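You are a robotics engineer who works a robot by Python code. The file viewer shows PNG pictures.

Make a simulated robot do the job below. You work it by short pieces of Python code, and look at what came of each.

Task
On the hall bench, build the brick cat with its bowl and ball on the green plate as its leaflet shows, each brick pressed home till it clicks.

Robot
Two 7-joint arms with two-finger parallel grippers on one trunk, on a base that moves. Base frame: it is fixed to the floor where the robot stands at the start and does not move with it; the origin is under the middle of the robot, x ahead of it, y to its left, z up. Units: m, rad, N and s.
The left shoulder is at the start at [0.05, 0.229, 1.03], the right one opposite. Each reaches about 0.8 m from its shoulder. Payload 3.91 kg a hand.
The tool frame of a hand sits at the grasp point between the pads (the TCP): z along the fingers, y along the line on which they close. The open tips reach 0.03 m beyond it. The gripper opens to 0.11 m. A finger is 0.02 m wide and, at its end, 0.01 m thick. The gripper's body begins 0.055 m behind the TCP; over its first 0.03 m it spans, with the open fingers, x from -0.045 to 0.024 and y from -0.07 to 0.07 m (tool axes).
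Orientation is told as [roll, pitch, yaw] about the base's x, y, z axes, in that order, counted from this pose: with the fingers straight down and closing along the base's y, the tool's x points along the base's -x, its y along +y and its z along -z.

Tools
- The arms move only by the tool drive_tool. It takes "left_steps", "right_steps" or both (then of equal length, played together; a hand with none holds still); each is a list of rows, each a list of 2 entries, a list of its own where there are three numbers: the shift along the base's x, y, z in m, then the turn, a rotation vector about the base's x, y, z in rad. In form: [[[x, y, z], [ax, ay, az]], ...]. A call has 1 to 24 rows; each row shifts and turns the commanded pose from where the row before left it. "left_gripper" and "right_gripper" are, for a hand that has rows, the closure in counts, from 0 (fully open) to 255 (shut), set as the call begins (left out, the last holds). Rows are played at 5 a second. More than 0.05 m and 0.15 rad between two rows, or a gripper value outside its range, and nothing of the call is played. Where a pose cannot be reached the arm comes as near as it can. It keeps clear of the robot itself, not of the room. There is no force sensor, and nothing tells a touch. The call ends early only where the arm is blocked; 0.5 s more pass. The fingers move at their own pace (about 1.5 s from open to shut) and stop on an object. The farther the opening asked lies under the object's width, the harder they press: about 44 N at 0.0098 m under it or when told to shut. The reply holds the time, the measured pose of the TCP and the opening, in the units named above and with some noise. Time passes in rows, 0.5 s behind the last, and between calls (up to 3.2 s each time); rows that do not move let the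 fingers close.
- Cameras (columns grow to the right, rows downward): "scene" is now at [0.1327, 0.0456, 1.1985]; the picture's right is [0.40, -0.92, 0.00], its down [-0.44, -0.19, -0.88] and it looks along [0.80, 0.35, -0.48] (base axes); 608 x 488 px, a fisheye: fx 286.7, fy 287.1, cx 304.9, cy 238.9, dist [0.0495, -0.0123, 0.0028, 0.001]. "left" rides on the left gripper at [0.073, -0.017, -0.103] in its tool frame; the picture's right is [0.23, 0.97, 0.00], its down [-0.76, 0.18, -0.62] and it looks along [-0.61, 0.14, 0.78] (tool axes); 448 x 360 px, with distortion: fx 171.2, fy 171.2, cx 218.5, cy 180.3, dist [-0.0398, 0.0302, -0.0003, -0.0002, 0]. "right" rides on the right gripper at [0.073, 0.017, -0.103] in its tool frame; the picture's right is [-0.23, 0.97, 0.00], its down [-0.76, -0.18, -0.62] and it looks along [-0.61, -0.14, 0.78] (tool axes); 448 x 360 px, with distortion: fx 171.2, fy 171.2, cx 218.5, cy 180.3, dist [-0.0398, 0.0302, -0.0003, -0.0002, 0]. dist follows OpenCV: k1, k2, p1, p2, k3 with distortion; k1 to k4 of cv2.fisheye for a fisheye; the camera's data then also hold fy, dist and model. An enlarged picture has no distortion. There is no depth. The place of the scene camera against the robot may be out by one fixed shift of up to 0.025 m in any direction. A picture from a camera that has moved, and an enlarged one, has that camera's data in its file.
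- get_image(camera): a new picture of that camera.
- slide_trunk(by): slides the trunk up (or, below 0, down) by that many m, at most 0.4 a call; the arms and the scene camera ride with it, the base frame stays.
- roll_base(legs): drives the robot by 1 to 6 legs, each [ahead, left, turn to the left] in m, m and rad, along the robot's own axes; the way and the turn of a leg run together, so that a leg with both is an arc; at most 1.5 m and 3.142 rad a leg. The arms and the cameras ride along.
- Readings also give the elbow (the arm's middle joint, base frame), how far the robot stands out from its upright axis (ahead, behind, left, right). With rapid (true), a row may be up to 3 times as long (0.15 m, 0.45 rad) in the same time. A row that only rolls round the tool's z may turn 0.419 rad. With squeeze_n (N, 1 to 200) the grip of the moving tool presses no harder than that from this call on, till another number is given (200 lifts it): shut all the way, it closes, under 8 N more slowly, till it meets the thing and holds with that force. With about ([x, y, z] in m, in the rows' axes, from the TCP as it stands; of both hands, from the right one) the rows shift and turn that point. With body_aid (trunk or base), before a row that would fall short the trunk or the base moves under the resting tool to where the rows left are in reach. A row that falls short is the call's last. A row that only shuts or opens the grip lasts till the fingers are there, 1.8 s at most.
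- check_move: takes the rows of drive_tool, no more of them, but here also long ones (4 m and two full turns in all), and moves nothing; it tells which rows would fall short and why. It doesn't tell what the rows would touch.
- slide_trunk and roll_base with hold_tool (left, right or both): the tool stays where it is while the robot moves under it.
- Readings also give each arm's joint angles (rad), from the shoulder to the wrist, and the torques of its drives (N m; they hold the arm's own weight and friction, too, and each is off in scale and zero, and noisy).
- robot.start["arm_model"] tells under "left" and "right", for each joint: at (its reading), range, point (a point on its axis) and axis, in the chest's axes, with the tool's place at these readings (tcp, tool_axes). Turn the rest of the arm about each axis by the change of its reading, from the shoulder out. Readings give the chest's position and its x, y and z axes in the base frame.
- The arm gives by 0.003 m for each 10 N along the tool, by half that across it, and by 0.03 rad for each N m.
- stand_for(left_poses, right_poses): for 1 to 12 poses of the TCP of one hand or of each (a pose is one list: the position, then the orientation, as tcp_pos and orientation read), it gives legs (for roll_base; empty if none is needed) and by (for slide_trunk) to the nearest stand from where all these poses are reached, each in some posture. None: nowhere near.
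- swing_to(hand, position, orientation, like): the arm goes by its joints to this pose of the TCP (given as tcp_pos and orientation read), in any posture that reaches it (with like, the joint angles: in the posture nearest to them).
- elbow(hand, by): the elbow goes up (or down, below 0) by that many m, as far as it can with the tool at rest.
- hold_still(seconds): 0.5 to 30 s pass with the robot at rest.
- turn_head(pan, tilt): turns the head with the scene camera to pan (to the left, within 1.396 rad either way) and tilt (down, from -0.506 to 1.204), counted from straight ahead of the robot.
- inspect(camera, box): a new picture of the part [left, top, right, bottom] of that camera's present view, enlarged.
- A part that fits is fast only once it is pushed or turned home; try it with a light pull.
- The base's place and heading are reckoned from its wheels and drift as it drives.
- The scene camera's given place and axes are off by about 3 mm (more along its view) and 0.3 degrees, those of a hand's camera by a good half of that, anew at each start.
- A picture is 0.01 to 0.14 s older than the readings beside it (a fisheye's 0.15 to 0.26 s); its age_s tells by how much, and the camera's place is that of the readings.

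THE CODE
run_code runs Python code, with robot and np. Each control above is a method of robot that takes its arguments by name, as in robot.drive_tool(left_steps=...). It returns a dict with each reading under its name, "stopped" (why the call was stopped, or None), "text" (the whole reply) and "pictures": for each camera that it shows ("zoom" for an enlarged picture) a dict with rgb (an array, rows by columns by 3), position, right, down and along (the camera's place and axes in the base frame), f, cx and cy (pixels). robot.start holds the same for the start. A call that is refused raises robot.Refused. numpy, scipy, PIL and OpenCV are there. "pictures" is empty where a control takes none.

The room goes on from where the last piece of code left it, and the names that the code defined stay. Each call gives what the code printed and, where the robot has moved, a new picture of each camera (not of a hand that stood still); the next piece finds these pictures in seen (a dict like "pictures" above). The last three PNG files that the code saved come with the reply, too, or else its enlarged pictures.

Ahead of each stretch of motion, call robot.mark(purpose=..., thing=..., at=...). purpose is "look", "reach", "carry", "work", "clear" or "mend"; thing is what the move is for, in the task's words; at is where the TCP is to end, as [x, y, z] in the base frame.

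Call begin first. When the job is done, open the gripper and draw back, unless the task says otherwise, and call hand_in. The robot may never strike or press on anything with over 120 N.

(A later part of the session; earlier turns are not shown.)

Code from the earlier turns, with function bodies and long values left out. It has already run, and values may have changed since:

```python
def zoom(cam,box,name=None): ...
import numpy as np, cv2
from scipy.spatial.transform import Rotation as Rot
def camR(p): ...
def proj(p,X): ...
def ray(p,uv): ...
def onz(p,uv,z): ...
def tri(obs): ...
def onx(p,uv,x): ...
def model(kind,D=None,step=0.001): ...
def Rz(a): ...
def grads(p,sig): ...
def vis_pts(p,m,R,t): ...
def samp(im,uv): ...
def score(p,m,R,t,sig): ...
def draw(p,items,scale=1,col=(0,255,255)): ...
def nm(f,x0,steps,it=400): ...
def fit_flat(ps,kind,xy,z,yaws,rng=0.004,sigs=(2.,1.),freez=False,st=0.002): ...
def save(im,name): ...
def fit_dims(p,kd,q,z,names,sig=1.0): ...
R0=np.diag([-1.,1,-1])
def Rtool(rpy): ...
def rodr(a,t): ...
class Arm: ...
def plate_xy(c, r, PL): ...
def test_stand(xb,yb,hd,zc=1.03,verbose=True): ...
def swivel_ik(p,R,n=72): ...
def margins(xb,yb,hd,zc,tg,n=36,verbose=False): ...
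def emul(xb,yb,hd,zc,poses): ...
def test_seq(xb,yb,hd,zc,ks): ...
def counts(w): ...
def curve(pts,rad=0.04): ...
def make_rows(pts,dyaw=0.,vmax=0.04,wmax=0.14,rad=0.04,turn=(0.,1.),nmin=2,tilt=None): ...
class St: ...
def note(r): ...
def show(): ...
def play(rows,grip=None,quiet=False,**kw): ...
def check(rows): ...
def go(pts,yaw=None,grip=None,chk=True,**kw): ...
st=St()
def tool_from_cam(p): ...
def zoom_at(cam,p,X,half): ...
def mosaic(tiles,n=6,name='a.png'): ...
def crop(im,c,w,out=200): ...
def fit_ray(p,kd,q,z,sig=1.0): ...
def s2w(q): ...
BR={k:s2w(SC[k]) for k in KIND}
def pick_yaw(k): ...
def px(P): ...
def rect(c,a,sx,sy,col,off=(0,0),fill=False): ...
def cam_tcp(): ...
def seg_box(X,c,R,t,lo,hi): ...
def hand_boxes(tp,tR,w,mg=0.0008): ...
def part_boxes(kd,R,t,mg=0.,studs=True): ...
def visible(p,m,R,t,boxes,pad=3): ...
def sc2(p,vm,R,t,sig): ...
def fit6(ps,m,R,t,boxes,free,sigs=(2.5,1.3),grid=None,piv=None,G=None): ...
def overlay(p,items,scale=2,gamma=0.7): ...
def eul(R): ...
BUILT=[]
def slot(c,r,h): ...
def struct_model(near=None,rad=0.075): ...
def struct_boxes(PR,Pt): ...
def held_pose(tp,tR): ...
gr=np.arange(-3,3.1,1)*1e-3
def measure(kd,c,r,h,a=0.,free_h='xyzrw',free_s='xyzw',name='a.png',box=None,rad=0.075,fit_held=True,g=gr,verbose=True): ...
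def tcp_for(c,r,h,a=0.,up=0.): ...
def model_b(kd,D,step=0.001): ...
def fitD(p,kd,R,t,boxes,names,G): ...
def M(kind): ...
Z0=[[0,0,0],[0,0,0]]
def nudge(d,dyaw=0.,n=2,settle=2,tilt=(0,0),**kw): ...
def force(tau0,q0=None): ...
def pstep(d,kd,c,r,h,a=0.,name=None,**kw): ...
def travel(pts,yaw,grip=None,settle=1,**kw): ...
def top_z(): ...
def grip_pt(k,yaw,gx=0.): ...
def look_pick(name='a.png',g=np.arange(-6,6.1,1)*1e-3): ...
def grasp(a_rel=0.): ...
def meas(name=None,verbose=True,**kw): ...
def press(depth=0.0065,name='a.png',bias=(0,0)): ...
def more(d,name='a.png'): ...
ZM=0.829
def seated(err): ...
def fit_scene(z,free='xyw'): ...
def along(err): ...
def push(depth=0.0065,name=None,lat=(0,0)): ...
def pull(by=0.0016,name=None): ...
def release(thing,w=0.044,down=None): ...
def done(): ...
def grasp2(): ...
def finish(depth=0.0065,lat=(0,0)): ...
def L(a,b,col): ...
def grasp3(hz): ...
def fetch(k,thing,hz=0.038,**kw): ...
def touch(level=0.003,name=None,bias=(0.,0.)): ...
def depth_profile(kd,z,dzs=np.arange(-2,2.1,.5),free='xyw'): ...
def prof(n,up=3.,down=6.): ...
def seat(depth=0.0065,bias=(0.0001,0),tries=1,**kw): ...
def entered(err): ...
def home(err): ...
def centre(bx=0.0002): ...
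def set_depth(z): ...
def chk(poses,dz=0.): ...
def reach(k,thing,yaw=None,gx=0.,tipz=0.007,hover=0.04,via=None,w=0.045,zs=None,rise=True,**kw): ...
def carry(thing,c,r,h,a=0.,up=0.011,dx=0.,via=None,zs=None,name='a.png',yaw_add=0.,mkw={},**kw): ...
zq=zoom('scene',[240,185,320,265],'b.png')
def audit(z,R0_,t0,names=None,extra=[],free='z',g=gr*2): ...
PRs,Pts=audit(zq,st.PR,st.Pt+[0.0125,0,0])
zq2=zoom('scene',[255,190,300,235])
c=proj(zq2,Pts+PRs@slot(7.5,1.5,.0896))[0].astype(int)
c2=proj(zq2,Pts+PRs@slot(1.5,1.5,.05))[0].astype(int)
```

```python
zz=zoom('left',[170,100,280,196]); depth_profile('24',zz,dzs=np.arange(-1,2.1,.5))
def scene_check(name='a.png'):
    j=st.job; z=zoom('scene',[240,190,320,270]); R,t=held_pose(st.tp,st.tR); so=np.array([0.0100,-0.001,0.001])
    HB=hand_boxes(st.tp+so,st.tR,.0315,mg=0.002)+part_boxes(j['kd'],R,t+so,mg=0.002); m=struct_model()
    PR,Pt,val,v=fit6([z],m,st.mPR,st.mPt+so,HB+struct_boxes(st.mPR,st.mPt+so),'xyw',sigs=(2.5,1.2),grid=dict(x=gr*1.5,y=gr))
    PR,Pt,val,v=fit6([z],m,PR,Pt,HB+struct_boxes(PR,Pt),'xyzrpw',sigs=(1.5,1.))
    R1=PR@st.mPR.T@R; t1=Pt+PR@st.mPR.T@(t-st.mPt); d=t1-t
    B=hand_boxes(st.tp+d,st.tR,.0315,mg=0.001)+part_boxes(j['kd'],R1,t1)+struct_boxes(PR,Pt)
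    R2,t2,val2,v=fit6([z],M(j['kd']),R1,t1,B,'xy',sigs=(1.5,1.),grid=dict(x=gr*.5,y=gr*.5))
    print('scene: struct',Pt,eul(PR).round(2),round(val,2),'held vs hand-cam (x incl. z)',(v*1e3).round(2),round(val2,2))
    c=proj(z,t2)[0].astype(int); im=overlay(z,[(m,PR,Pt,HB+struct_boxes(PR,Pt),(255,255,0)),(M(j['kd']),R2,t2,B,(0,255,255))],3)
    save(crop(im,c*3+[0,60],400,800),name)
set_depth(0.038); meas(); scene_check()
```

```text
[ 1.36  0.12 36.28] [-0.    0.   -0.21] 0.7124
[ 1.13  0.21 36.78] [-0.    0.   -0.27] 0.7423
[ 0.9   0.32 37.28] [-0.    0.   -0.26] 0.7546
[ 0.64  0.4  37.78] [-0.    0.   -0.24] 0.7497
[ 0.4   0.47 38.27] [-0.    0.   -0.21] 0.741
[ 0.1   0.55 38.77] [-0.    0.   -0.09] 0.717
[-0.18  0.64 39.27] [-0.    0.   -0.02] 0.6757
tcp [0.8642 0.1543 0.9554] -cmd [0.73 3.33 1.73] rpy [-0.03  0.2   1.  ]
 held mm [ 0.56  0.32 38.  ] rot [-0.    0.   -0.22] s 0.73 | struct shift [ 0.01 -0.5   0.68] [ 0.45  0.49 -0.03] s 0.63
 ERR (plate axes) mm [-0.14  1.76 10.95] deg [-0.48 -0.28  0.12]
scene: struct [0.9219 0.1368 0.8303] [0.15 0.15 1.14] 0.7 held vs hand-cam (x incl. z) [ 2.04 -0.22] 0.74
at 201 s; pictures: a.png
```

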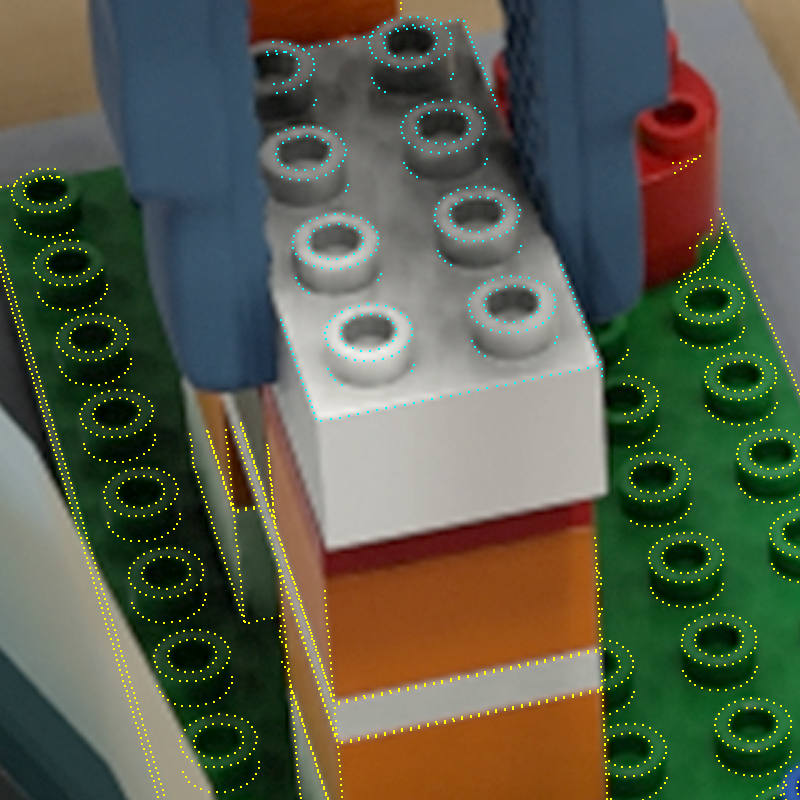

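```python
set_depth(0.0375); meas(verbose=True)
err,ea=touch(level=0.0026,bias=(0,0))
if not entered(err): err,ea=centre(0.0001)
```

```text
tcp [0.8642 0.1543 0.9554] -cmd [0.73 3.33 1.73] rpy [-0.03  0.2   1.  ]
 held mm [ 0.81  0.25 37.5 ] rot [-0.    0.   -0.23] s 0.74 | struct shift [ 0.06 -0.62  0.71] [ 0.55  0.51 -0.02] s 0.63
 ERR (plate axes) mm [-0.45  1.84 11.42] deg [-0.58 -0.31  0.09]
  over seat 2.6 err [-0.22 -0.58  3.93] [-0.1 -0.3  0.2] held [ 0.8  0.2 37.5] tcp-cmd [0.7 1.7 2.2] F [ 1.  -1.5 -3. ] open 0.0301
  over seat 2.6 err [-0.73 -0.05  3.71] [-0.3 -0.3  0.3] held [ 0.8  0.2 37.5] tcp-cmd [-0.4  1.3  2.3] F [ 1.   0.2 -1. ] open 0.0301
at 203 s; pictures: scene, left, 747_zoom.png, 750_zoom.png, 753_zoom.png
```

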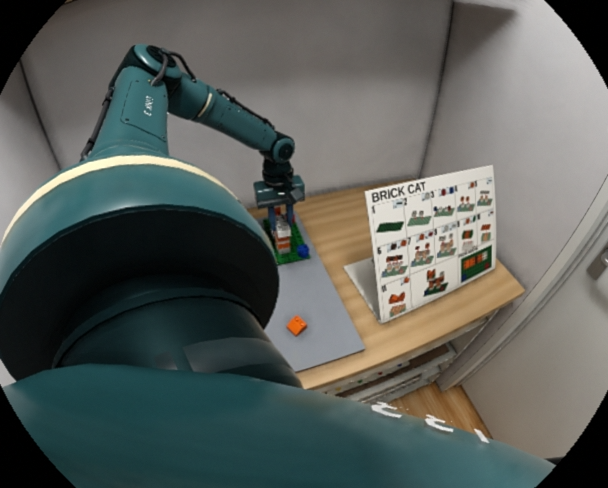

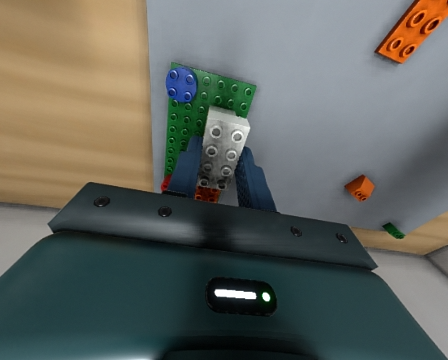

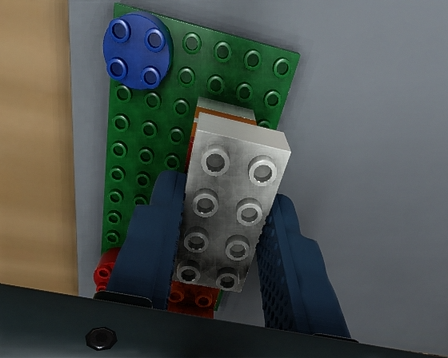

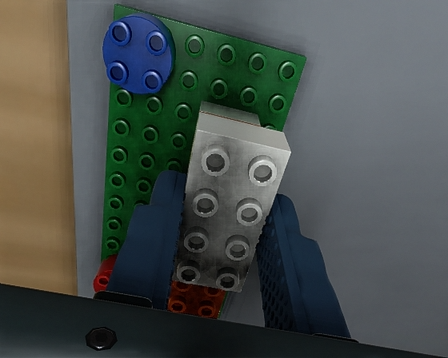

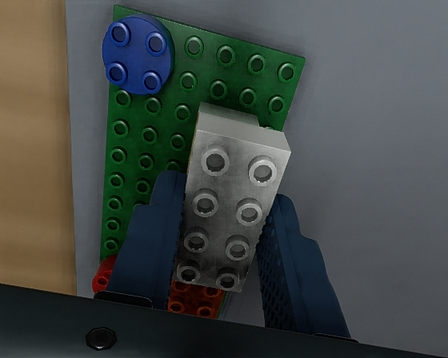

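```python
lib12=r'''
def edge_fit(ps,m,R,t,boxf,free='xyzrpw',piv=None,G=None,iters=7,prior=None):
    G=np.eye(3) if G is None else G; piv=np.array(t if piv is None else piv); idx=['xyzrpw'.index(c) for c in free]; acc=np.zeros(6)
    vms=[visible(p,m,R,t,boxf(R,t),pad=6) for p in ps]
    for it in range(iters):
        rad=4. if it<2 else 2.5; offs=np.arange(-rad,rad+.01,.25); A=[];b=[];w=[]
        for p,(P,T,W) in zip(ps,vms):
            if len(P)<5: continue
            X=P@R.T+t; uv=proj(p,X); d=proj(p,X+T@R.T*1e-4)-uv; d/=np.linalg.norm(d,axis=1)[:,None]+1e-12; n=np.c_[-d[:,1],d[:,0]]
            gx,gy=grads(p,1.0); U=(uv[:,None,:]+offs[None,:,None]*n[:,None,:]).astype(np.float32)
            a=cv2.remap(gx,U[...,0],U[...,1],cv2.INTER_CUBIC); c=cv2.remap(gy,U[...,0],U[...,1],cv2.INTER_CUBIC)
            g=np.linalg.norm(a*n[:,None,0:1]+c*n[:,None,1:2],axis=2); gt=np.linalg.norm(a*d[:,None,0:1]+c*d[:,None,1:2],axis=2)
            i=(g*np.exp(-.5*(offs/rad)**2)).argmax(1); k=np.arange(len(P))
            for _ in range(4):
                i=np.clip(i,1,len(offs)-2); i=i+(g[k,i+1]>g[k,i])*1-((g[k,i-1]>g[k,i])&(g[k,i+1]<=g[k,i]))*1
            ok=(i>0)&(i<len(offs)-1); i=np.clip(i,1,len(offs)-2); gm=g[k,i]; ok&=gt[k,i]<.5*gm
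            J=[]
            for q in idx:
                dX=np.tile(G[:,q],(len(X),1)) if q<3 else np.cross(G[:,q-3],X-piv)
                J.append(((proj(p,X+dX*1e-5)-uv)*n).sum(1)/1e-5)
            A.append(np.array(J).T[ok]);b.append(offs[i][ok]);w.append((W*np.tanh(gm/0.8)**2)[ok])
        A=np.vstack(A);b=np.concatenate(b);w=np.concatenate(w); x=np.zeros(len(idx))
        for _ in range(6):
            ww=w/(1+((b-A@x)/0.8)**2); H=A.T@(A*ww[:,None]); g_=A.T@(ww*b)
            if prior:
                for jx,q in enumerate(idx):
                    if q in prior: H[jx,jx]+=30/prior[q]**2*.5; g_[jx]-=30/prior[q]**2*.5*acc[q]
            x=np.linalg.solve(H,g_)
        u=np.zeros(6);u[idx]=x; acc+=u; dR=Rot.from_rotvec(G@u[3:]).as_matrix(); R=dR@R; t=dR@(t-piv)+piv+G@u[:3]; piv=piv+G@u[:3]
    sd=np.sqrt(np.diag(np.linalg.inv(H))*.5*15)
    return R,t,np.sqrt(np.average((b-A@x)**2,weights=ww)),sd
TILES=[[150,55,260,143],[150,130,260,218],[205,70,315,158]]
def fine(held=True,tiles=None,verbose=True):
    j=st.job; kd=j['kd']; ps=[zoom('left',b) for b in (tiles or j.get('tiles') or TILES)]; tp,tR=st.tp,st.tR
    HB=hand_boxes(tp,tR,0.0315); R,t=held_pose(tp,tR); sl=slot(j['c'],j['r'],j['h']); PR,Pt=st.mPR,st.mPt
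    if held:
        zc=zoom('left',[170,108,275,192]); SB=struct_boxes(PR,Pt)
        R,t,rh,sdh=edge_fit([zc],M(kd),R,t,lambda R,t:HB+part_boxes(kd,R,t)+SB,'xyzw' if held==2 else 'xyw',G=tR@R0)
        st.hR=tR.T@R; st.ht=tR.T@(t-tp)
    OB=HB+part_boxes(kd,R,t,mg=0.001)
    PR,Pt,rs,sd=edge_fit(ps,struct_model(),PR,Pt,lambda R,t:OB+struct_boxes(R,t),piv=Pt+PR@sl)
    st.mPR,st.mPt=PR,Pt; T=Pt+PR@sl; err=PR.T@(t-T); ea=eul((PR@Rz(j['a'])).T@R); st.err=t-T; st.ea=np.radians(ea)
    if verbose: print('  FINE err',(err*1e3).round(2),ea.round(2),'held',(st.ht*1e3).round(2),'struct',Pt,eul(PR).round(2),'rms %.2f'%rs,'sd',(sd[:3]*1e3).round(2))
    return err,ea
'''
open('lib12.py','w').write(lib12); exec(lib12)
fine(); fine(held=2); fine(held=2,tiles=[[155,55,230,115],[195,60,270,120],[155,110,230,170],[160,160,235,220]])
z=zoom('left',[140,60,300,188]); 
```

```text
FINE err [ 0.24 -0.01  4.2 ] [-0.31  0.36  0.38] held [ 0.69  0.3  37.51] struct [0.9117 0.1372 0.8287] [ 0.34 -0.21  0.44] rms 0.42 sd [0.16 0.14 0.14]
  FINE err [ 0.16 -0.01  4.35] [-0.33  0.36  0.4 ] held [ 0.78  0.27 37.35] struct [0.9117 0.1372 0.8287] [ 0.36 -0.21  0.44] rms 0.42 sd [0.16 0.15 0.14]
  FINE err [ 0.21 -0.03  4.26] [-0.35  0.41  0.37] held [ 0.78  0.27 37.35] struct [0.9118 0.1372 0.8288] [ 0.37 -0.26  0.47] rms 0.49 sd [0.12 0.1  0.11]
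at 203 s; pictures: 766_zoom.png, 767_zoom.png, 768_zoom.png
```

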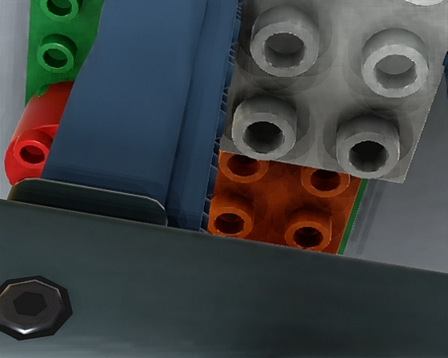

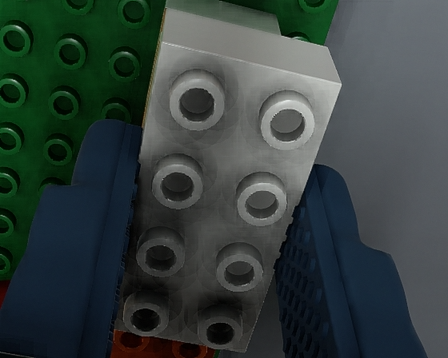

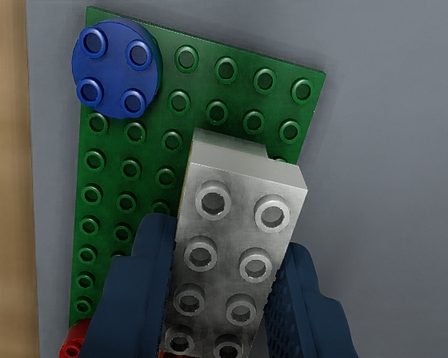

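```python
def fmeas(**kw):
    p,tp,tR,e=cam_tcp(); dP=tp-st.tp; st.tp,st.tR=tp,tR
    j=st.job; measure(j['kd'],j['c'],j['r'],j['h'],j['a'],name=kw.pop('name',None),verbose=False,**{**j['mkw'],'free_s':'xyzw','fit_held':False})
    err,ea=fine(**kw)
    if 'z0' in j: print('     over seat %.1f'%((st.cp[2]-j['z0'])*1e3),'tcp-cmd',((st.tp+st.p-2*st.cp)*500).round(1),'F',force(j['tau0']).round(1))
    return err,ea
play([[[-0.0002,0,0.0007],[0,0,-0.006]],[[-0.0004,0,0],[0,0,0]],[[-0.0002,0,-0.0008],[0,0,0]],Z0],quiet=True); err,ea=fmeas(name='a.png')
```

```text
FINE err [ 0.06 -0.03  3.94] [-0.34  0.15  0.43] held [ 0.78  0.27 37.35] struct [0.9119 0.1385 0.828 ] [ 0.3  -0.19  0.39] rms 0.41 sd [0.15 0.14 0.14]
     over seat 2.5 tcp-cmd [0.1 2.3 1.7] F [-0.8 -0.5 -2.8]
at 204 s; pictures: scene, a.png
```

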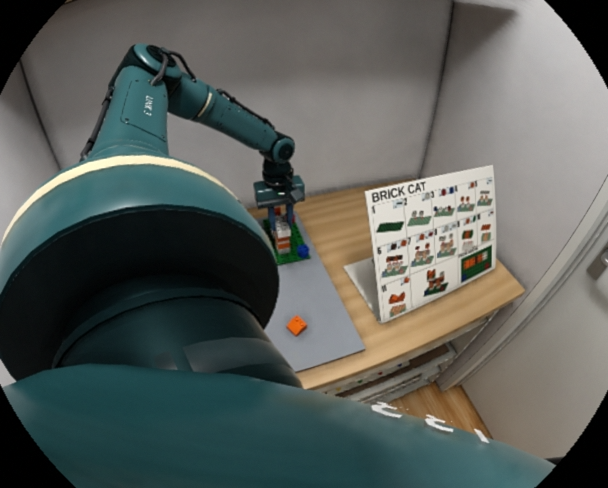

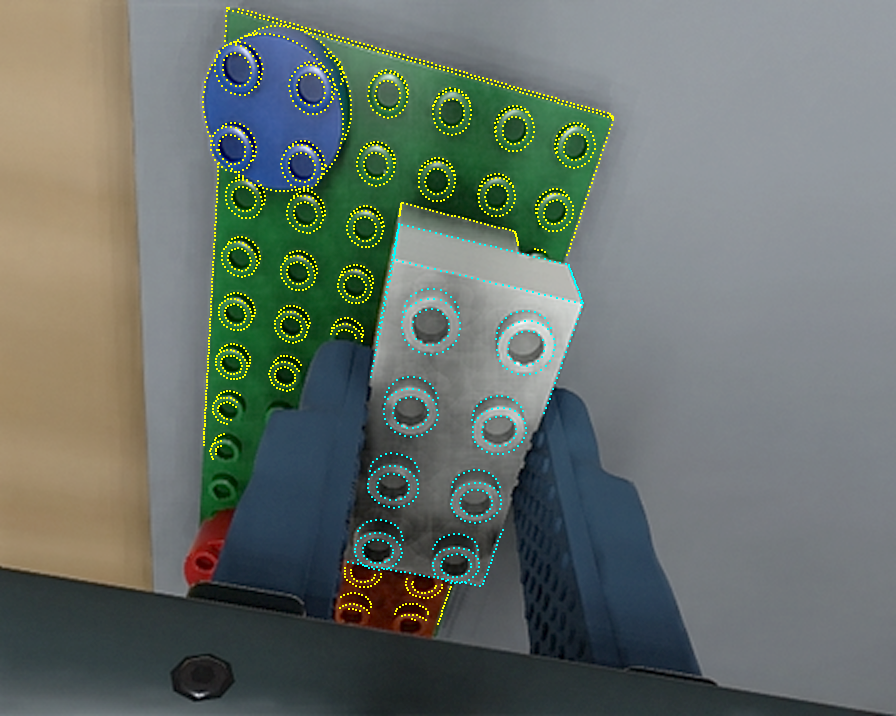

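```python
j=st.job
def fpush(depth,lat=(0,0),**kw):
    j=st.job; d=j['z0']-depth-st.cp[2]
    nudge([lat[0],lat[1],d],n=max(2,int(np.ceil(-d/0.0035))),settle=1,quiet=True); return fmeas(**kw)
err,ea=fpush(0.008,lat=(0.0004,0),name='a.png')
```

```text
FINE err [ 0.06 -0.07  0.26] [-0.11 -0.01  0.31] held [ 0.79  0.29 37.34] struct [0.9119 0.1382 0.8297] [ 0.36 -0.3   0.48] rms 0.41 sd [0.15 0.13 0.14]
     over seat -8.0 tcp-cmd [0.4 2.1 9.6] F [ -0.4  -4.  -15.7]
at 205 s; pictures: scene, left, a.png
```

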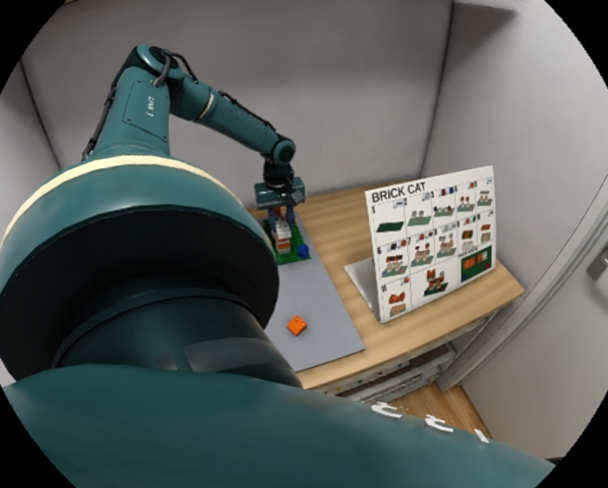

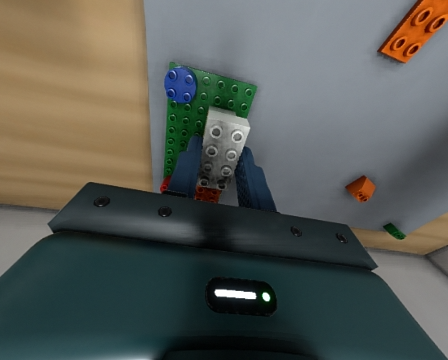

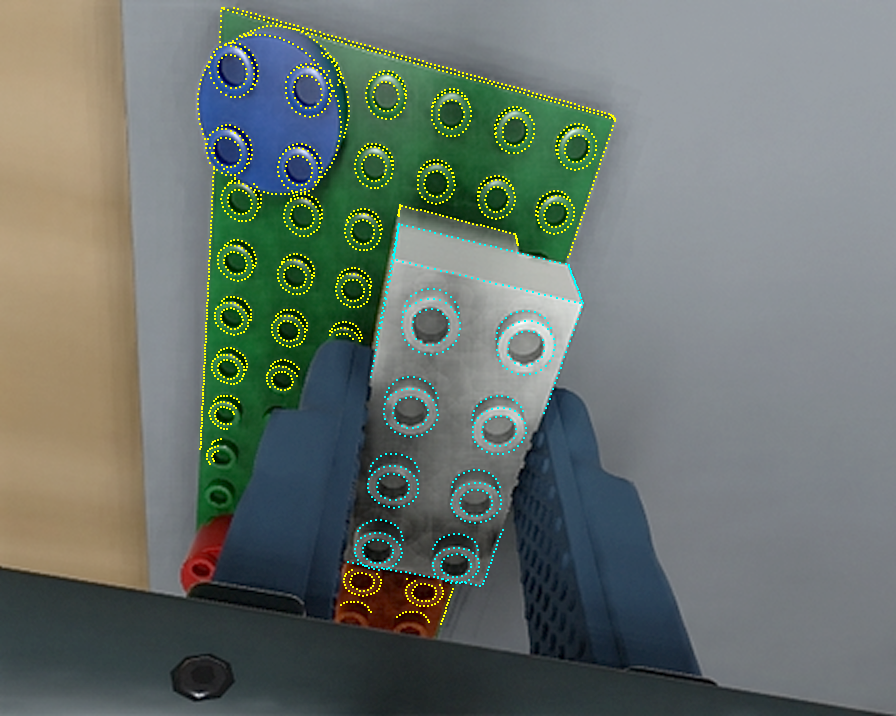

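```python
def fpull(by=0.0014,**kw):
    j=st.job; robot.mark(purpose='work',thing='try with a light pull: '+j['thing'],at=[float(x) for x in st.tp])
    L=(11.5-j['c'])*.016; th=by/L; H=st.tp[2]-ZM; d=j['z0']-st.cp[2]; j['back']=[[float(-th*H),0,float(-by)],[0,float(-th),0]]
    play([[[0,0,float(d/2)],[0,0,0]]]*2+[[[float(th*H),0,float(by)],[0,float(th),0]],Z0],quiet=True); return fmeas(**kw)
def frelease(thing,w=0.044):
    robot.mark(purpose='clear',thing=thing,at=[float(x) for x in st.cp+[0,0,.03]])
    play([st.job['back']],quiet=True); play([Z0],grip=counts(w),quiet=True)
err,ea=fpull()
```

```text
FINE err [ 0.15 -0.02  0.25] [-0.14  0.22  0.3 ] held [ 0.77  0.28 37.35] struct [0.9103 0.1378 0.8315] [0.36 0.43 0.51] rms 0.42 sd [0.15 0.14 0.14]
     over seat 1.4 tcp-cmd [-1.2  2.5  2. ] F [ 0.7 -0.8 -1.2]
at 206 s; pictures: scene, 792_zoom.png, 793_zoom.png, 794_zoom.png
```

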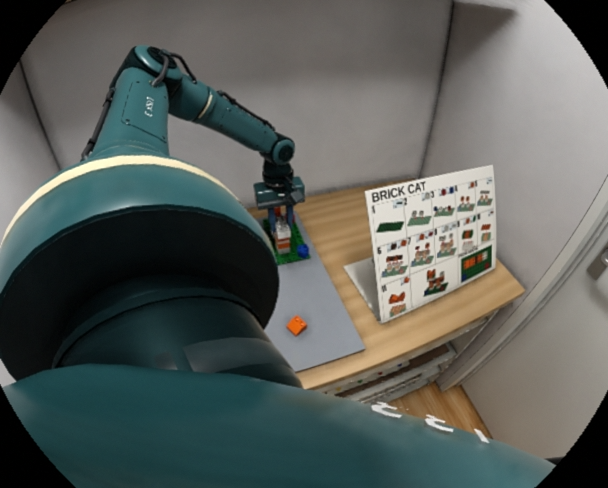

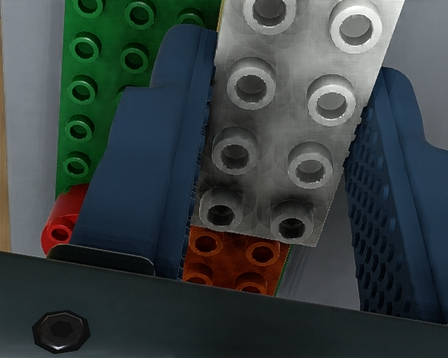

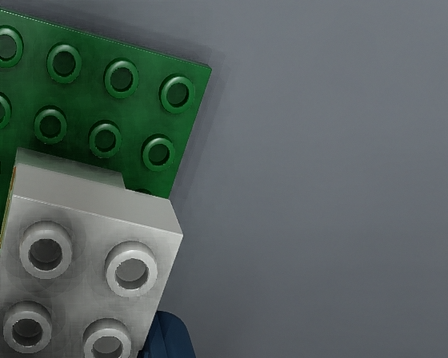

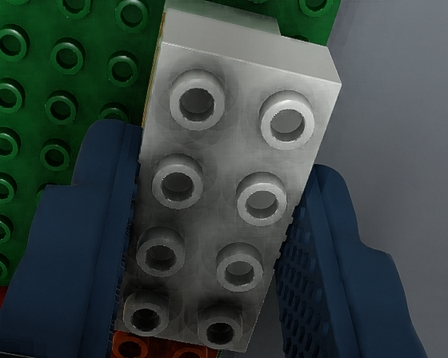

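```python
done(); st.PR=Rz(np.radians(0.5)); st.Pt=np.array([0.9117,0.138,0.829])
frelease('white 2x4 brick (chin)')
T=st.Pt+st.PR@slot(8.5,1.5,.0896)+[0,0,.038]
robot.mark(purpose='mend',thing='press the white tail tip home again',at=[float(x) for x in T])
zs=0.829+0.1133+0.032+0.016
travel(np.array([[st.cp[0]+st.off[0],st.cp[1]+st.off[1],zs],[T[0],T[1],zs],[T[0],T[1],T[2]+0.026]])-st.off,np.radians(0.7),rad=0.015,settle=2,vmax=0.03)
p,tp,tR,e=cam_tcp(); st.tp,st.tR=tp,tR
def audit_hand(names,tiles,skip=()):
    p,tp,tR,e=cam_tcp(); ps=[zoom('left',b) for b in tiles]; HB=hand_boxes(tp,tR,st.open)
    keep=list(BUILT); BUILT[:]=[b for b in keep if b[0] not in skip]; m=struct_model(); BUILT[:]=keep
    PR,Pt,val,v=fit6(ps[:1],m,st.PR,st.Pt,HB+struct_boxes(st.PR,st.Pt),'xyzw',grid=dict(x=gr,y=gr))
    PR,Pt,rs,sd=edge_fit(ps,m,PR,Pt,lambda R,t:HB+struct_boxes(R,t),piv=tp-[0,0,.05]); print('struct',Pt,eul(PR).round(2),round(rs,2)); B=HB+struct_boxes(PR,Pt)
    for k,kd,c,r,h,a in BUILT:
        if k in names:
            R,t=PR@Rz(a),Pt+PR@slot(c,r,h); R2,t2,rs,sd=edge_fit(ps,M(kd),R,t,lambda R,t:B,'z'); R3,t3,rs3,sd3=edge_fit(ps,M(kd),R,t,lambda R,t:B,'zp')
            print(k,'dz %.2f (sd %.2f)'%((t2-t)[2]*1e3,sd[0]*1e3),'| with pitch: dz %.2f pitch %.2f'%((t3-t)[2]*1e3,eul(R.T@R3)[1]))
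    save(overlay(ps[0],[(struct_model(),PR,Pt,B,(255,255,0))]),'a.png'); return PR,Pt
PRm,Ptm=audit_hand(['W1','O4','O3','B2','W4','RD'],[[130,20,330,181],[170,100,280,188],[175,50,285,138],[150,60,240,132],[185,5,295,93]],skip=['W1'])
```

```text
plate [0.9113 0.1377 0.829 ] 0.60
t 209.3 cmd [0.9593 0.1522 0.981 ] 0.70 | meas-cmd mm [-0.8  1.8  2.3] rpy [0.   0.17 0.92] open 44.1 q [-0.87  1.95  0.14  1.1   2.21 -1.06  0.79] stop None
struct [0.9116 0.1385 0.8282] [ 0.35 -0.07  0.25] 0.56
RD dz 0.13 (sd 0.13) | with pitch: dz 0.59 pitch -0.55
B2 dz 3.36 (sd 0.39) | with pitch: dz -0.11 pitch 1.64
O3 dz -0.00 (sd 0.14) | with pitch: dz -0.10 pitch 0.07
O4 dz 0.53 (sd 0.16) | with pitch: dz 0.63 pitch -0.09
W1 dz 0.38 (sd 0.10) | with pitch: dz 0.31 pitch 0.11
W4 dz -0.71 (sd 0.25) | with pitch: dz -0.76 pitch -0.24
at 209 s; pictures: scene, left, a.png
```

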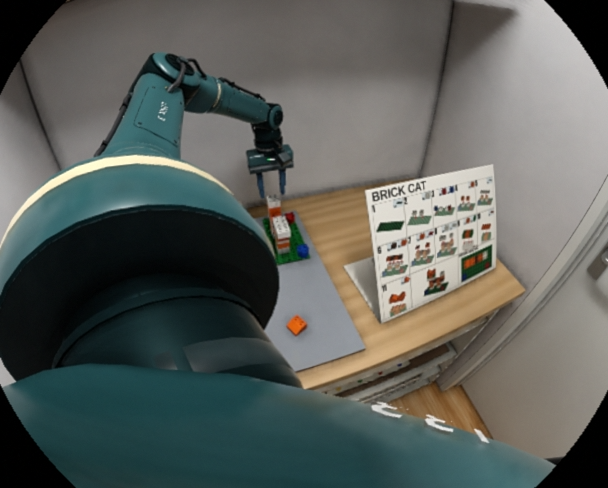

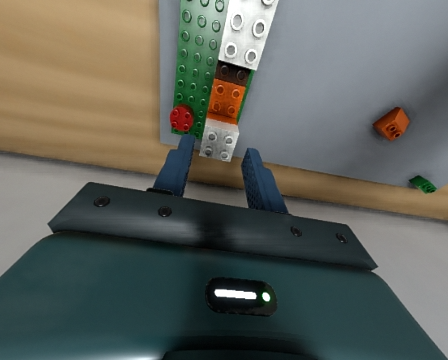

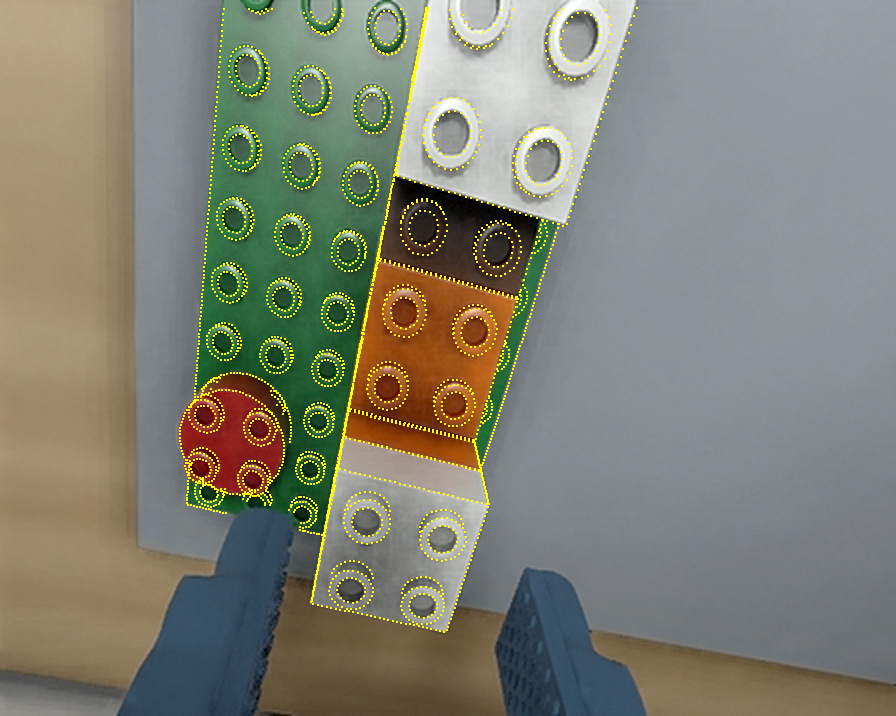

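```python
W1e=[b for b in BUILT if b[0]=='W1'][0]; BUILT.remove(W1e)
t=Ptm+PRm@slot(8.5,1.5,.0896); d=t+[0,-0.0003,0.038]-st.tp; print(d*1e3)
dy=np.radians(eul(PRm)[2]+0.3)-e[2]
play(make_rows([st.cp,st.cp+[d[0],d[1],d[2]*.4],st.cp+d],dy,vmax=0.012,turn=(0,.5),rad=0.008),quiet=True)
play([Z0],grip=255)
st.job=dict(k='W1',kd='22',c=8.5,r=1.5,h=.0896,a=0.,thing='white 2x2 brick (tail tip)',mkw=dict(box=[120,10,340,186],rad=0.14,free_h='xyzw',free_s='xyzw'),tiles=[[170,100,280,188],[175,50,285,138],[150,60,240,132],[185,5,295,93]])
st.ht=np.array([0,0.0003,0.038]); st.hR=R0@Rz(np.radians(-.25)); meas(); err,ea=fine(held=2)
j=st.job; j['z0']=st.cp[2]; j['tau0']=st.tau.copy()
robot.mark(purpose='work',thing='press home: white 2x2 brick (tail tip)',at=[float(x) for x in st.tp])
err,ea=fpush(0.008)
robot.mark(purpose='work',thing='try with a light pull: white 2x2 brick (tail tip)',at=[float(x) for x in st.tp])
by=0.0012; th=-by/(9*.016); H=st.tp[2]-ZM; j['back']=[[float(-th*H),0,-by],[0,float(-th),0]]
play([[[0,0,0.004],[0,0,0]]]*2+[[[float(th*H),0,by],[0,float(th),0]],Z0],quiet=True); err,ea=fmeas()
zq=zoom('scene',[255,190,300,235]); c=proj(zq,Pts+PRs@slot(7.5,1.5,.0896))[0].astype(int); save(crop(zq['rgb'],c,75,600),'a.png')
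```

```text
[ -0.6319  -0.5855 -26.4556]
t 211.5 cmd [0.9586 0.1516 0.9545] 0.36 | meas-cmd mm [-1.1  2.1  2.8] rpy [0.06 0.17 0.34] open 30.4 q [-0.99  1.96  0.19  1.08  2.25 -1.    0.77] stop None
tcp [0.9591 0.1542 0.9572] -cmd [0.44 2.61 2.64] rpy [0.16 0.05 0.44]
 held mm [-0.2   0.36 37.76] rot [ 0.    0.   -0.08] s 0.72 | struct shift [-0.32  0.11  0.9 ] [-0.1] s 0.65
 ERR (plate axes) mm [-0.    0.19 -0.08] deg [ 0.16  0.05 -0.04]
  FINE err [0.07 0.07 0.47] [0.17 0.15 0.29] held [-0.27  0.34 37.71] struct [0.9115 0.1383 0.8293] [-0.01 -0.1   0.33] rms 0.60 sd [0.03 0.04 0.09]
  FINE err [ 0.05  0.23 -0.19] [-0.22  0.04  0.55] held [-0.25  0.34 37.71] struct [0.9111 0.1385 0.8292] [ 0.35 -0.14  0.09] rms 0.61 sd [0.03 0.03 0.1 ]
     over seat -8.0 tcp-cmd [-0.4  2.   9.9] F [ -0.4  -2.7 -14. ]
  FINE err [ 0.13  0.24 -0.1 ] [-0.22  0.21  0.59] held [-0.25  0.33 37.72] struct [0.912  0.1389 0.8304] [ 0.15 -0.83  0.08] rms 0.62 sd [0.03 0.04 0.1 ]
     over seat 1.2 tcp-cmd [-0.2  2.5  2.3] F [-0.3 -0.3  1.3]
at 213 s; pictures: scene, left, a.png
```

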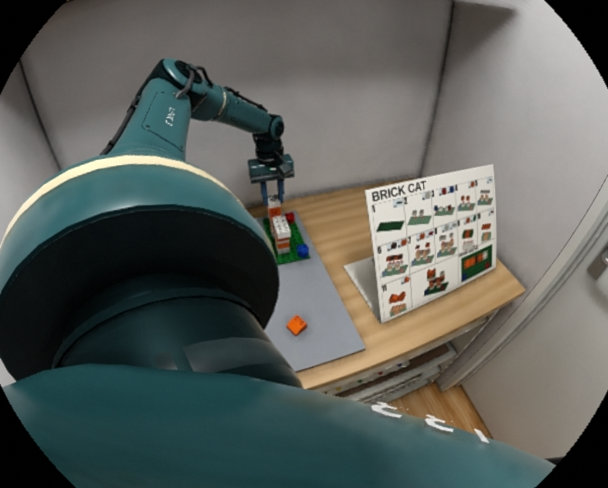

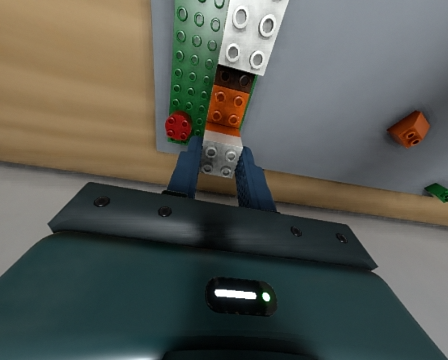

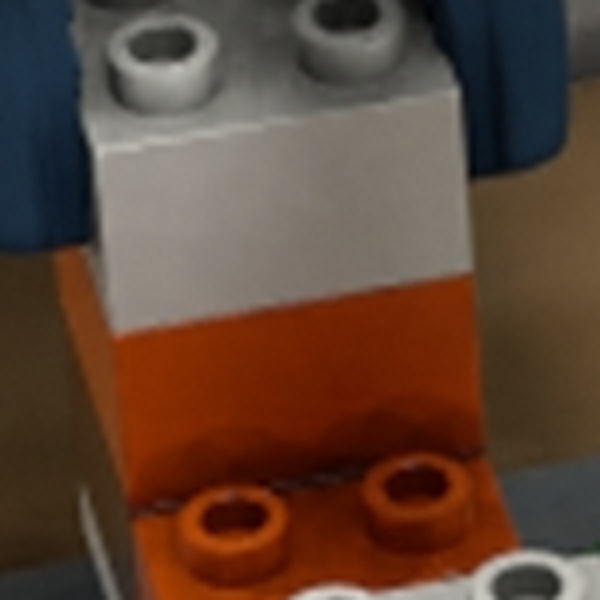

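```python
BUILT.append(W1e); st.PR=Rz(np.radians(0.25)); st.Pt=np.array([0.9114,0.1385,0.829])
frelease('white 2x2 brick (tail tip)')
x,y=BR['O1'][:2]
print(chk([(.959,.152,1.0,0.4),(x,y,.93,.6),(x,y,.905,.6),(x,y,.865,.6),(x,y,.918,.6),(.80,.23,.997,0.4),(.863,.153,.997,0.4),(.863,.153,.96,0.4)]))
reach('O1','orange 2x2 brick (face)',via=[[0.90,0.22,0.998]])
def audit_scene(names,name='b.png'):
    ps=[zoom('scene',b) for b in ([250,190,298,238],[262,222,310,270],[250,210,298,258],[272,205,320,253])]; so=np.array([0.010,-0.001,0.001]); m=struct_model()
    big=zoom('scene',[240,185,320,265])
    PR,Pt,val,v=fit6([big],m,st.PR,st.Pt+so,struct_boxes(st.PR,st.Pt+so),'xyw',sigs=(2.5,1.2),grid=dict(x=gr*1.5,y=gr))
    PR,Pt,rs,sd=edge_fit(ps,m,PR,Pt,struct_boxes,piv=Pt+[0,0,.04]); print('struct',Pt,eul(PR).round(2),round(rs,2)); B=struct_boxes(PR,Pt)
    for k,kd,c,r,h,a in BUILT:
        if names is None or k in names:
            R,t=PR@Rz(a),Pt+PR@slot(c,r,h)
            try:
                R2,t2,rs,sd=edge_fit(ps,M(kd),R,t,lambda R,t:B,'z'); print(k,'%.2f'%((t2-t)[2]*1e3),end=' | ')
            except Exception as ex: print(k,'n/a',end=' | ')
    mb=M('base'); R2,t2,rs,sd=edge_fit(ps,mb,PR,Pt,lambda R,t:B,'z'); print('base %.2f'%((t2-Pt)[2]*1e3))
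    save(cv2.resize(big['rgb'][20:600,130:580],None,fx=1.6,fy=1.6,interpolation=cv2.INTER_CUBIC),name); return PR,Pt,ps
PRs,Pts,pss=audit_scene(None)
```

```text
every row is in reach
t 218.3 cmd [0.5951 0.4906 0.9044] 0.55 | meas-cmd mm [-2.1  3.1  1.2] rpy [0.11 0.   0.4 ] open 44.2 q [-0.49  1.94 -1.65  2.37  2.14  0.69  0.5 ] stop None
O1 shift mm [-1.1 -2.1] deg 0.6 s 0.73 free z [ 0.4  0.1 -1. ] | d [ -0.4  -2.2 -39.7] dyaw 0.72 tcp-cmd [-0.4  2.3  1.3] rp [ 0.1  -0.15]
struct [0.9212 0.1383 0.8297] [0.26 0.11 1.04] 0.51
W3 0.67 | W2 0.86 | RD 0.33 | BL -0.11 | O6 0.35 | O5 -0.23 | P8 0.12 | O2 0.07 | B2 0.28 | O3 -0.08 | B1 -0.32 | O4 0.15 | RP 0.24 | W4 0.00 | W1 -0.02 | base -0.11
at 218 s; pictures: scene, left, a.png, b.png
```

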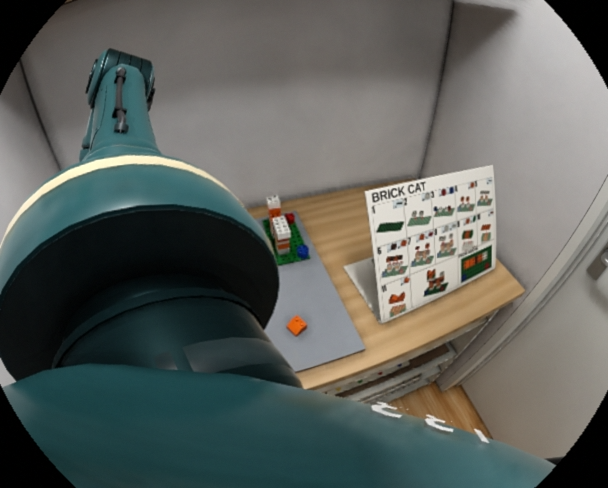

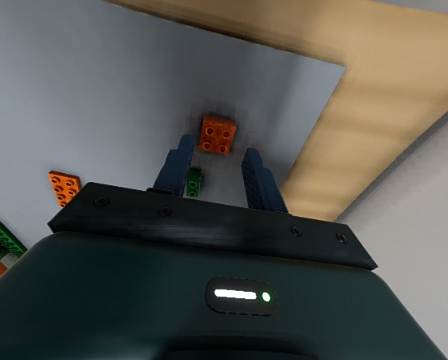

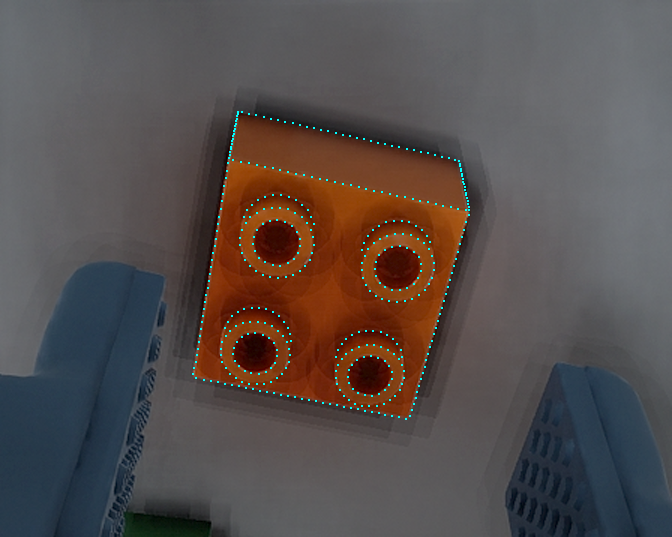

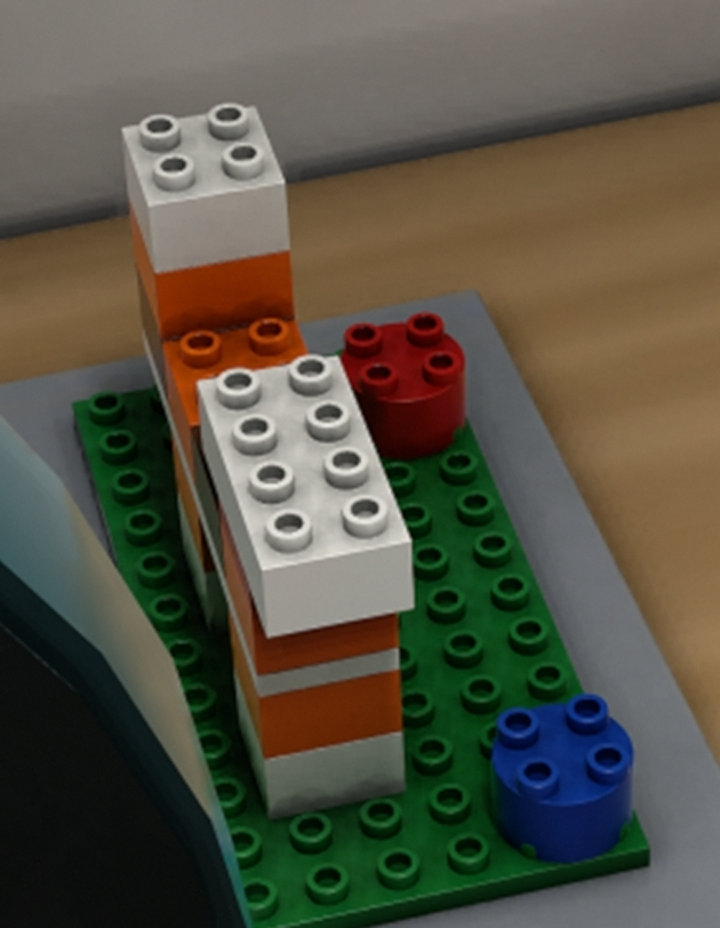

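```python
st.off=np.array([0.0,0.0023,0.0018])
grasp3(0.0365)
carry('orange 2x2 brick onto the middle of the white 2x4',2.5,1.5,.096,mkw=dict(box=[120,60,320,220],rad=0.13,free_s='xyzw'))
st.job['tiles']=[[170,100,280,188],[155,55,265,143],[160,140,260,220],[205,70,315,158]]
fine(held=2)
```

```text
t 220.3 cmd [0.5947 0.4884 0.8649] 1.28 | meas-cmd mm [-0.5  2.9  1. ] rpy [ 0.11 -0.06  1.26] open 30.1 q [-0.48  1.82 -1.58  2.29  2.28  0.66  0.42] stop None
 held [ 0.86  0.29 38.23] [-0.21  0.06  0.01] s 0.71 mat z 0.8285
t 224.0 cmd [0.8642 0.1517 0.9724] 0.24 | meas-cmd mm [0.1 2.1 2.4] rpy [0.17 0.06 0.29] open 30.1 q [-0.57  2.16 -0.33  1.59  2.33 -0.73  0.97] stop None
tcp [0.8661 0.1545 0.9741] -cmd [1.91 2.76 1.66] rpy [0.1  0.1  0.39]
 held mm [ 0.56  0.44 38.77] rot [ 0.   -0.   -0.13] s 0.72 | struct shift [ 0.14 -0.67 -0.86] [0.33] s 0.67
 ERR (plate axes) mm [ 2.01  1.33 11.18] deg [ 0.1   0.1  -0.32]
  FINE err [ 1.95  1.58 11.53] [-0.14  0.15 -0.18] held [ 0.6   0.39 38.63] struct [0.9117 0.1382 0.8279] [ 0.24 -0.05  0.55] rms 0.46 sd [0.05 0.03 0.11]
at 224 s; pictures: scene, left, a.png
```

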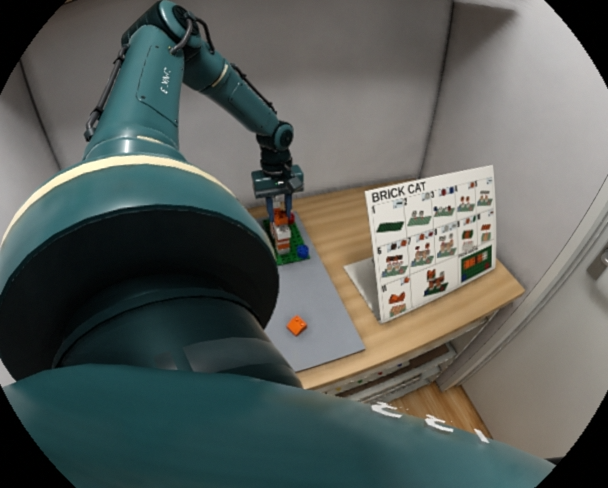

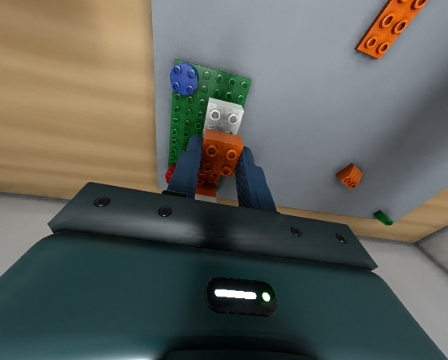

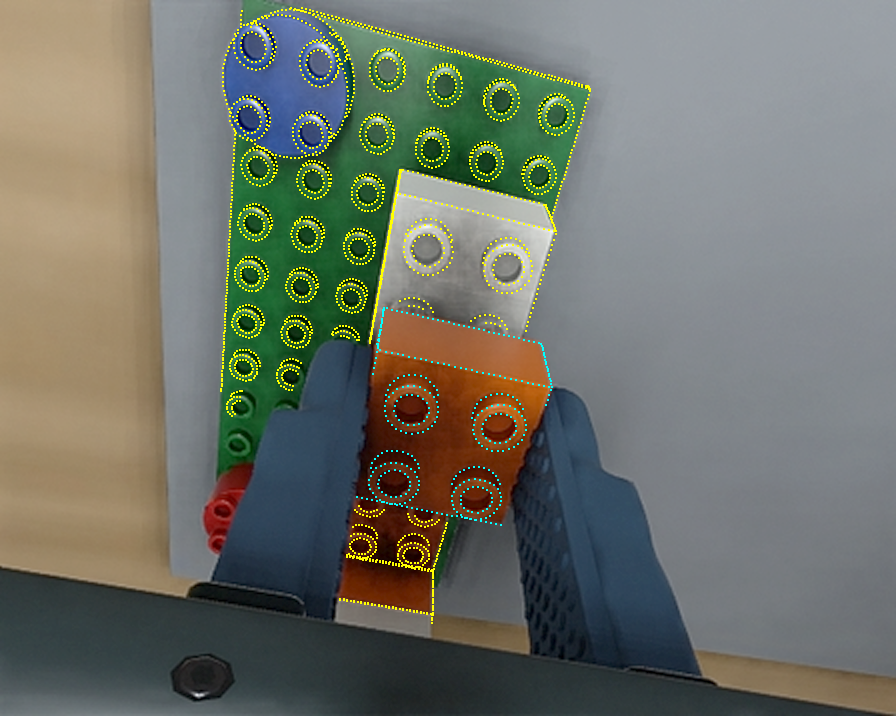

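```python
lib13=r'''
def ftouch(level=0.0026,bias=(0.,0.),short=(0.0004,0.0004)):
    j=st.job; e=st.err.copy(); j['z0']=st.cp[2]-e[2]; j['tau0']=st.tau.copy()
    assert np.hypot(e[0],e[1])<0.006 and 0.005<e[2]<0.02,'hover error'
    robot.mark(purpose='work',thing='set on its studs and press home: '+j['thing'],at=[float(x) for x in st.tp-e])
    w=-st.ea[2]; lev=(st.tR@st.ht)[:2]; d=np.array(bias)-e[:2]-w*np.array([-lev[1],lev[0]]); d=np.sign(d)*np.maximum(np.abs(d)-short,np.abs(d)*.4)
    dz1=e[2]-0.0065; rest=0.0065-level
    play([[[float(d[0]),float(d[1]),float(-dz1*.5)],[0,0,float(w)]],[[0,0,float(-dz1*.5)],[0,0,0]]]+[[[0,0,-rest/2],[0,0,0]]]*2+[Z0],quiet=True)
    return fmeas()
def fent(err): return abs(err[1])<0.00035 and abs(err[0])<0.00045 and err[2]<0.0043
def fhome(err): return abs(along(err))<0.0009 and abs(err[2])<0.0009 and abs(err[1])<0.0005
def fcentre(bx=0.0001):
    e=st.err; d=np.array([bx-e[0],-e[1]]); d*=1+0.0002/max(np.linalg.norm(d),3e-4); w=-st.ea[2] if abs(st.ea[2])>0.009 else 0.
    j=st.job; lev=st.cp[2]-j['z0']; up=max(0.0004,0.0034-lev); dn=0.0026-lev-up
    play([[[float(d[0]*.3),float(d[1]*.3),float(up)],[0,0,float(w)]],[[float(d[0]*.5),float(d[1]*.5),0],[0,0,0]],[[float(d[0]*.2),float(d[1]*.2),float(dn)],[0,0,0]],Z0],quiet=True); return fmeas()
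def ffinish(depth,by=0.0014):
    err,ea=fpush(depth)
    if not fhome(err): print('NOT HOME'); return False
    err,ea=fpull(by,name='a.png'); print('HOLDS' if fhome(err) else 'CAME OFF'); return fhome(err)
def fseat(depth,tries=1,by=0.0014,**kw):
    err,ea=ftouch(**kw)
    for i in range(tries):
        if fent(err): break
        err,ea=fcentre()
    if not fent(err): print('NOT ENTERED'); return False
    return ffinish(depth,by)
'''
open('lib13.py','w').write(lib13); exec(lib13)
fseat(0.0085)
```

```text
FINE err [0.36 0.28 3.28] [-0.27  0.12 -0.21] held [ 0.58  0.39 38.63] struct [0.911  0.1391 0.8286] [ 0.52 -0.03  0.53] rms 0.44 sd [0.05 0.04 0.11]
     over seat 2.6 tcp-cmd [0.6 2.9 3. ] F [ 1.4 -0.9 -3.9]
  FINE err [ 0.43  0.52 -0.7 ] [-0.26 -0.24 -0.17] held [ 0.61  0.4  38.63] struct [0.9115 0.1392 0.8302] [ 0.57 -0.15  0.65] rms 0.48 sd [0.05 0.04 0.1 ]
     over seat -8.5 tcp-cmd [ 1.1  2.9 11. ] F [  2.1  -4.2 -18.9]
NOT HOME
at 226 s; pictures: scene, left, 885_zoom.png, 886_zoom.png, 887_zoom.png
```

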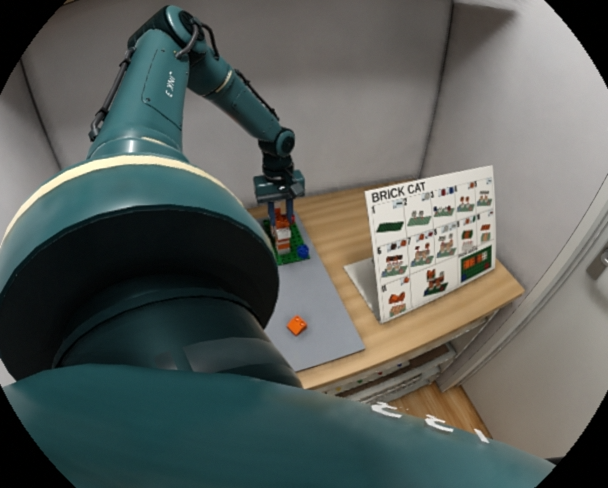

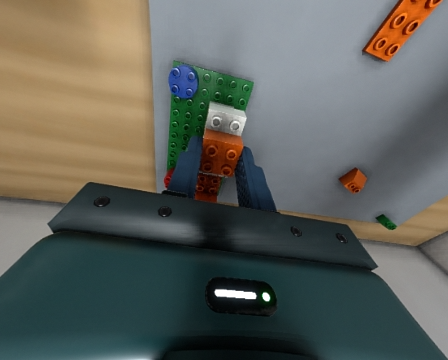

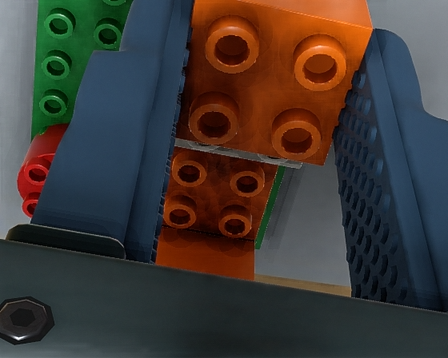

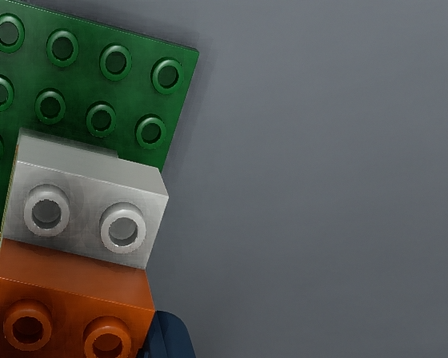

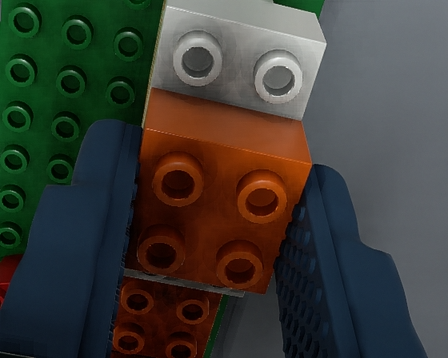

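```python
def fhome(err): return abs(along(err))<0.0009 and abs(err[2])<0.0011 and abs(err[1]-.25*err[0])<0.0006
err,ea=fpull(name='a.png'); print(fhome(err))
x,y=BR['G1'][:2]
for a in (-84.4,95.6):
    print(a,chk([(.863,.152,1.005,0.4),(.80,.24,1.0,a*.25),(x,y,.93,a),(x,y,.905,a),(x,y,.865,a),(x,y,.918,a),(.78,.23,1.003,a*.2),(.833,.153,1.003,0.4),(.833,.153,.96,0.4)]))
```

```text
FINE err [ 0.4   0.41 -0.54] [-0.3  -0.07 -0.11] held [ 0.62  0.38 38.63] struct [0.9106 0.1361 0.8303] [0.34 0.5  0.59] rms 0.48 sd [0.05 0.04 0.11]
     over seat 1.4 tcp-cmd [0.3 0.9 2.2] F [ 1.2 -0.4 -0.4]
True
-84.4 every row is in reach
95.6 every row is in reach
at 227 s; pictures: scene, a.png
```

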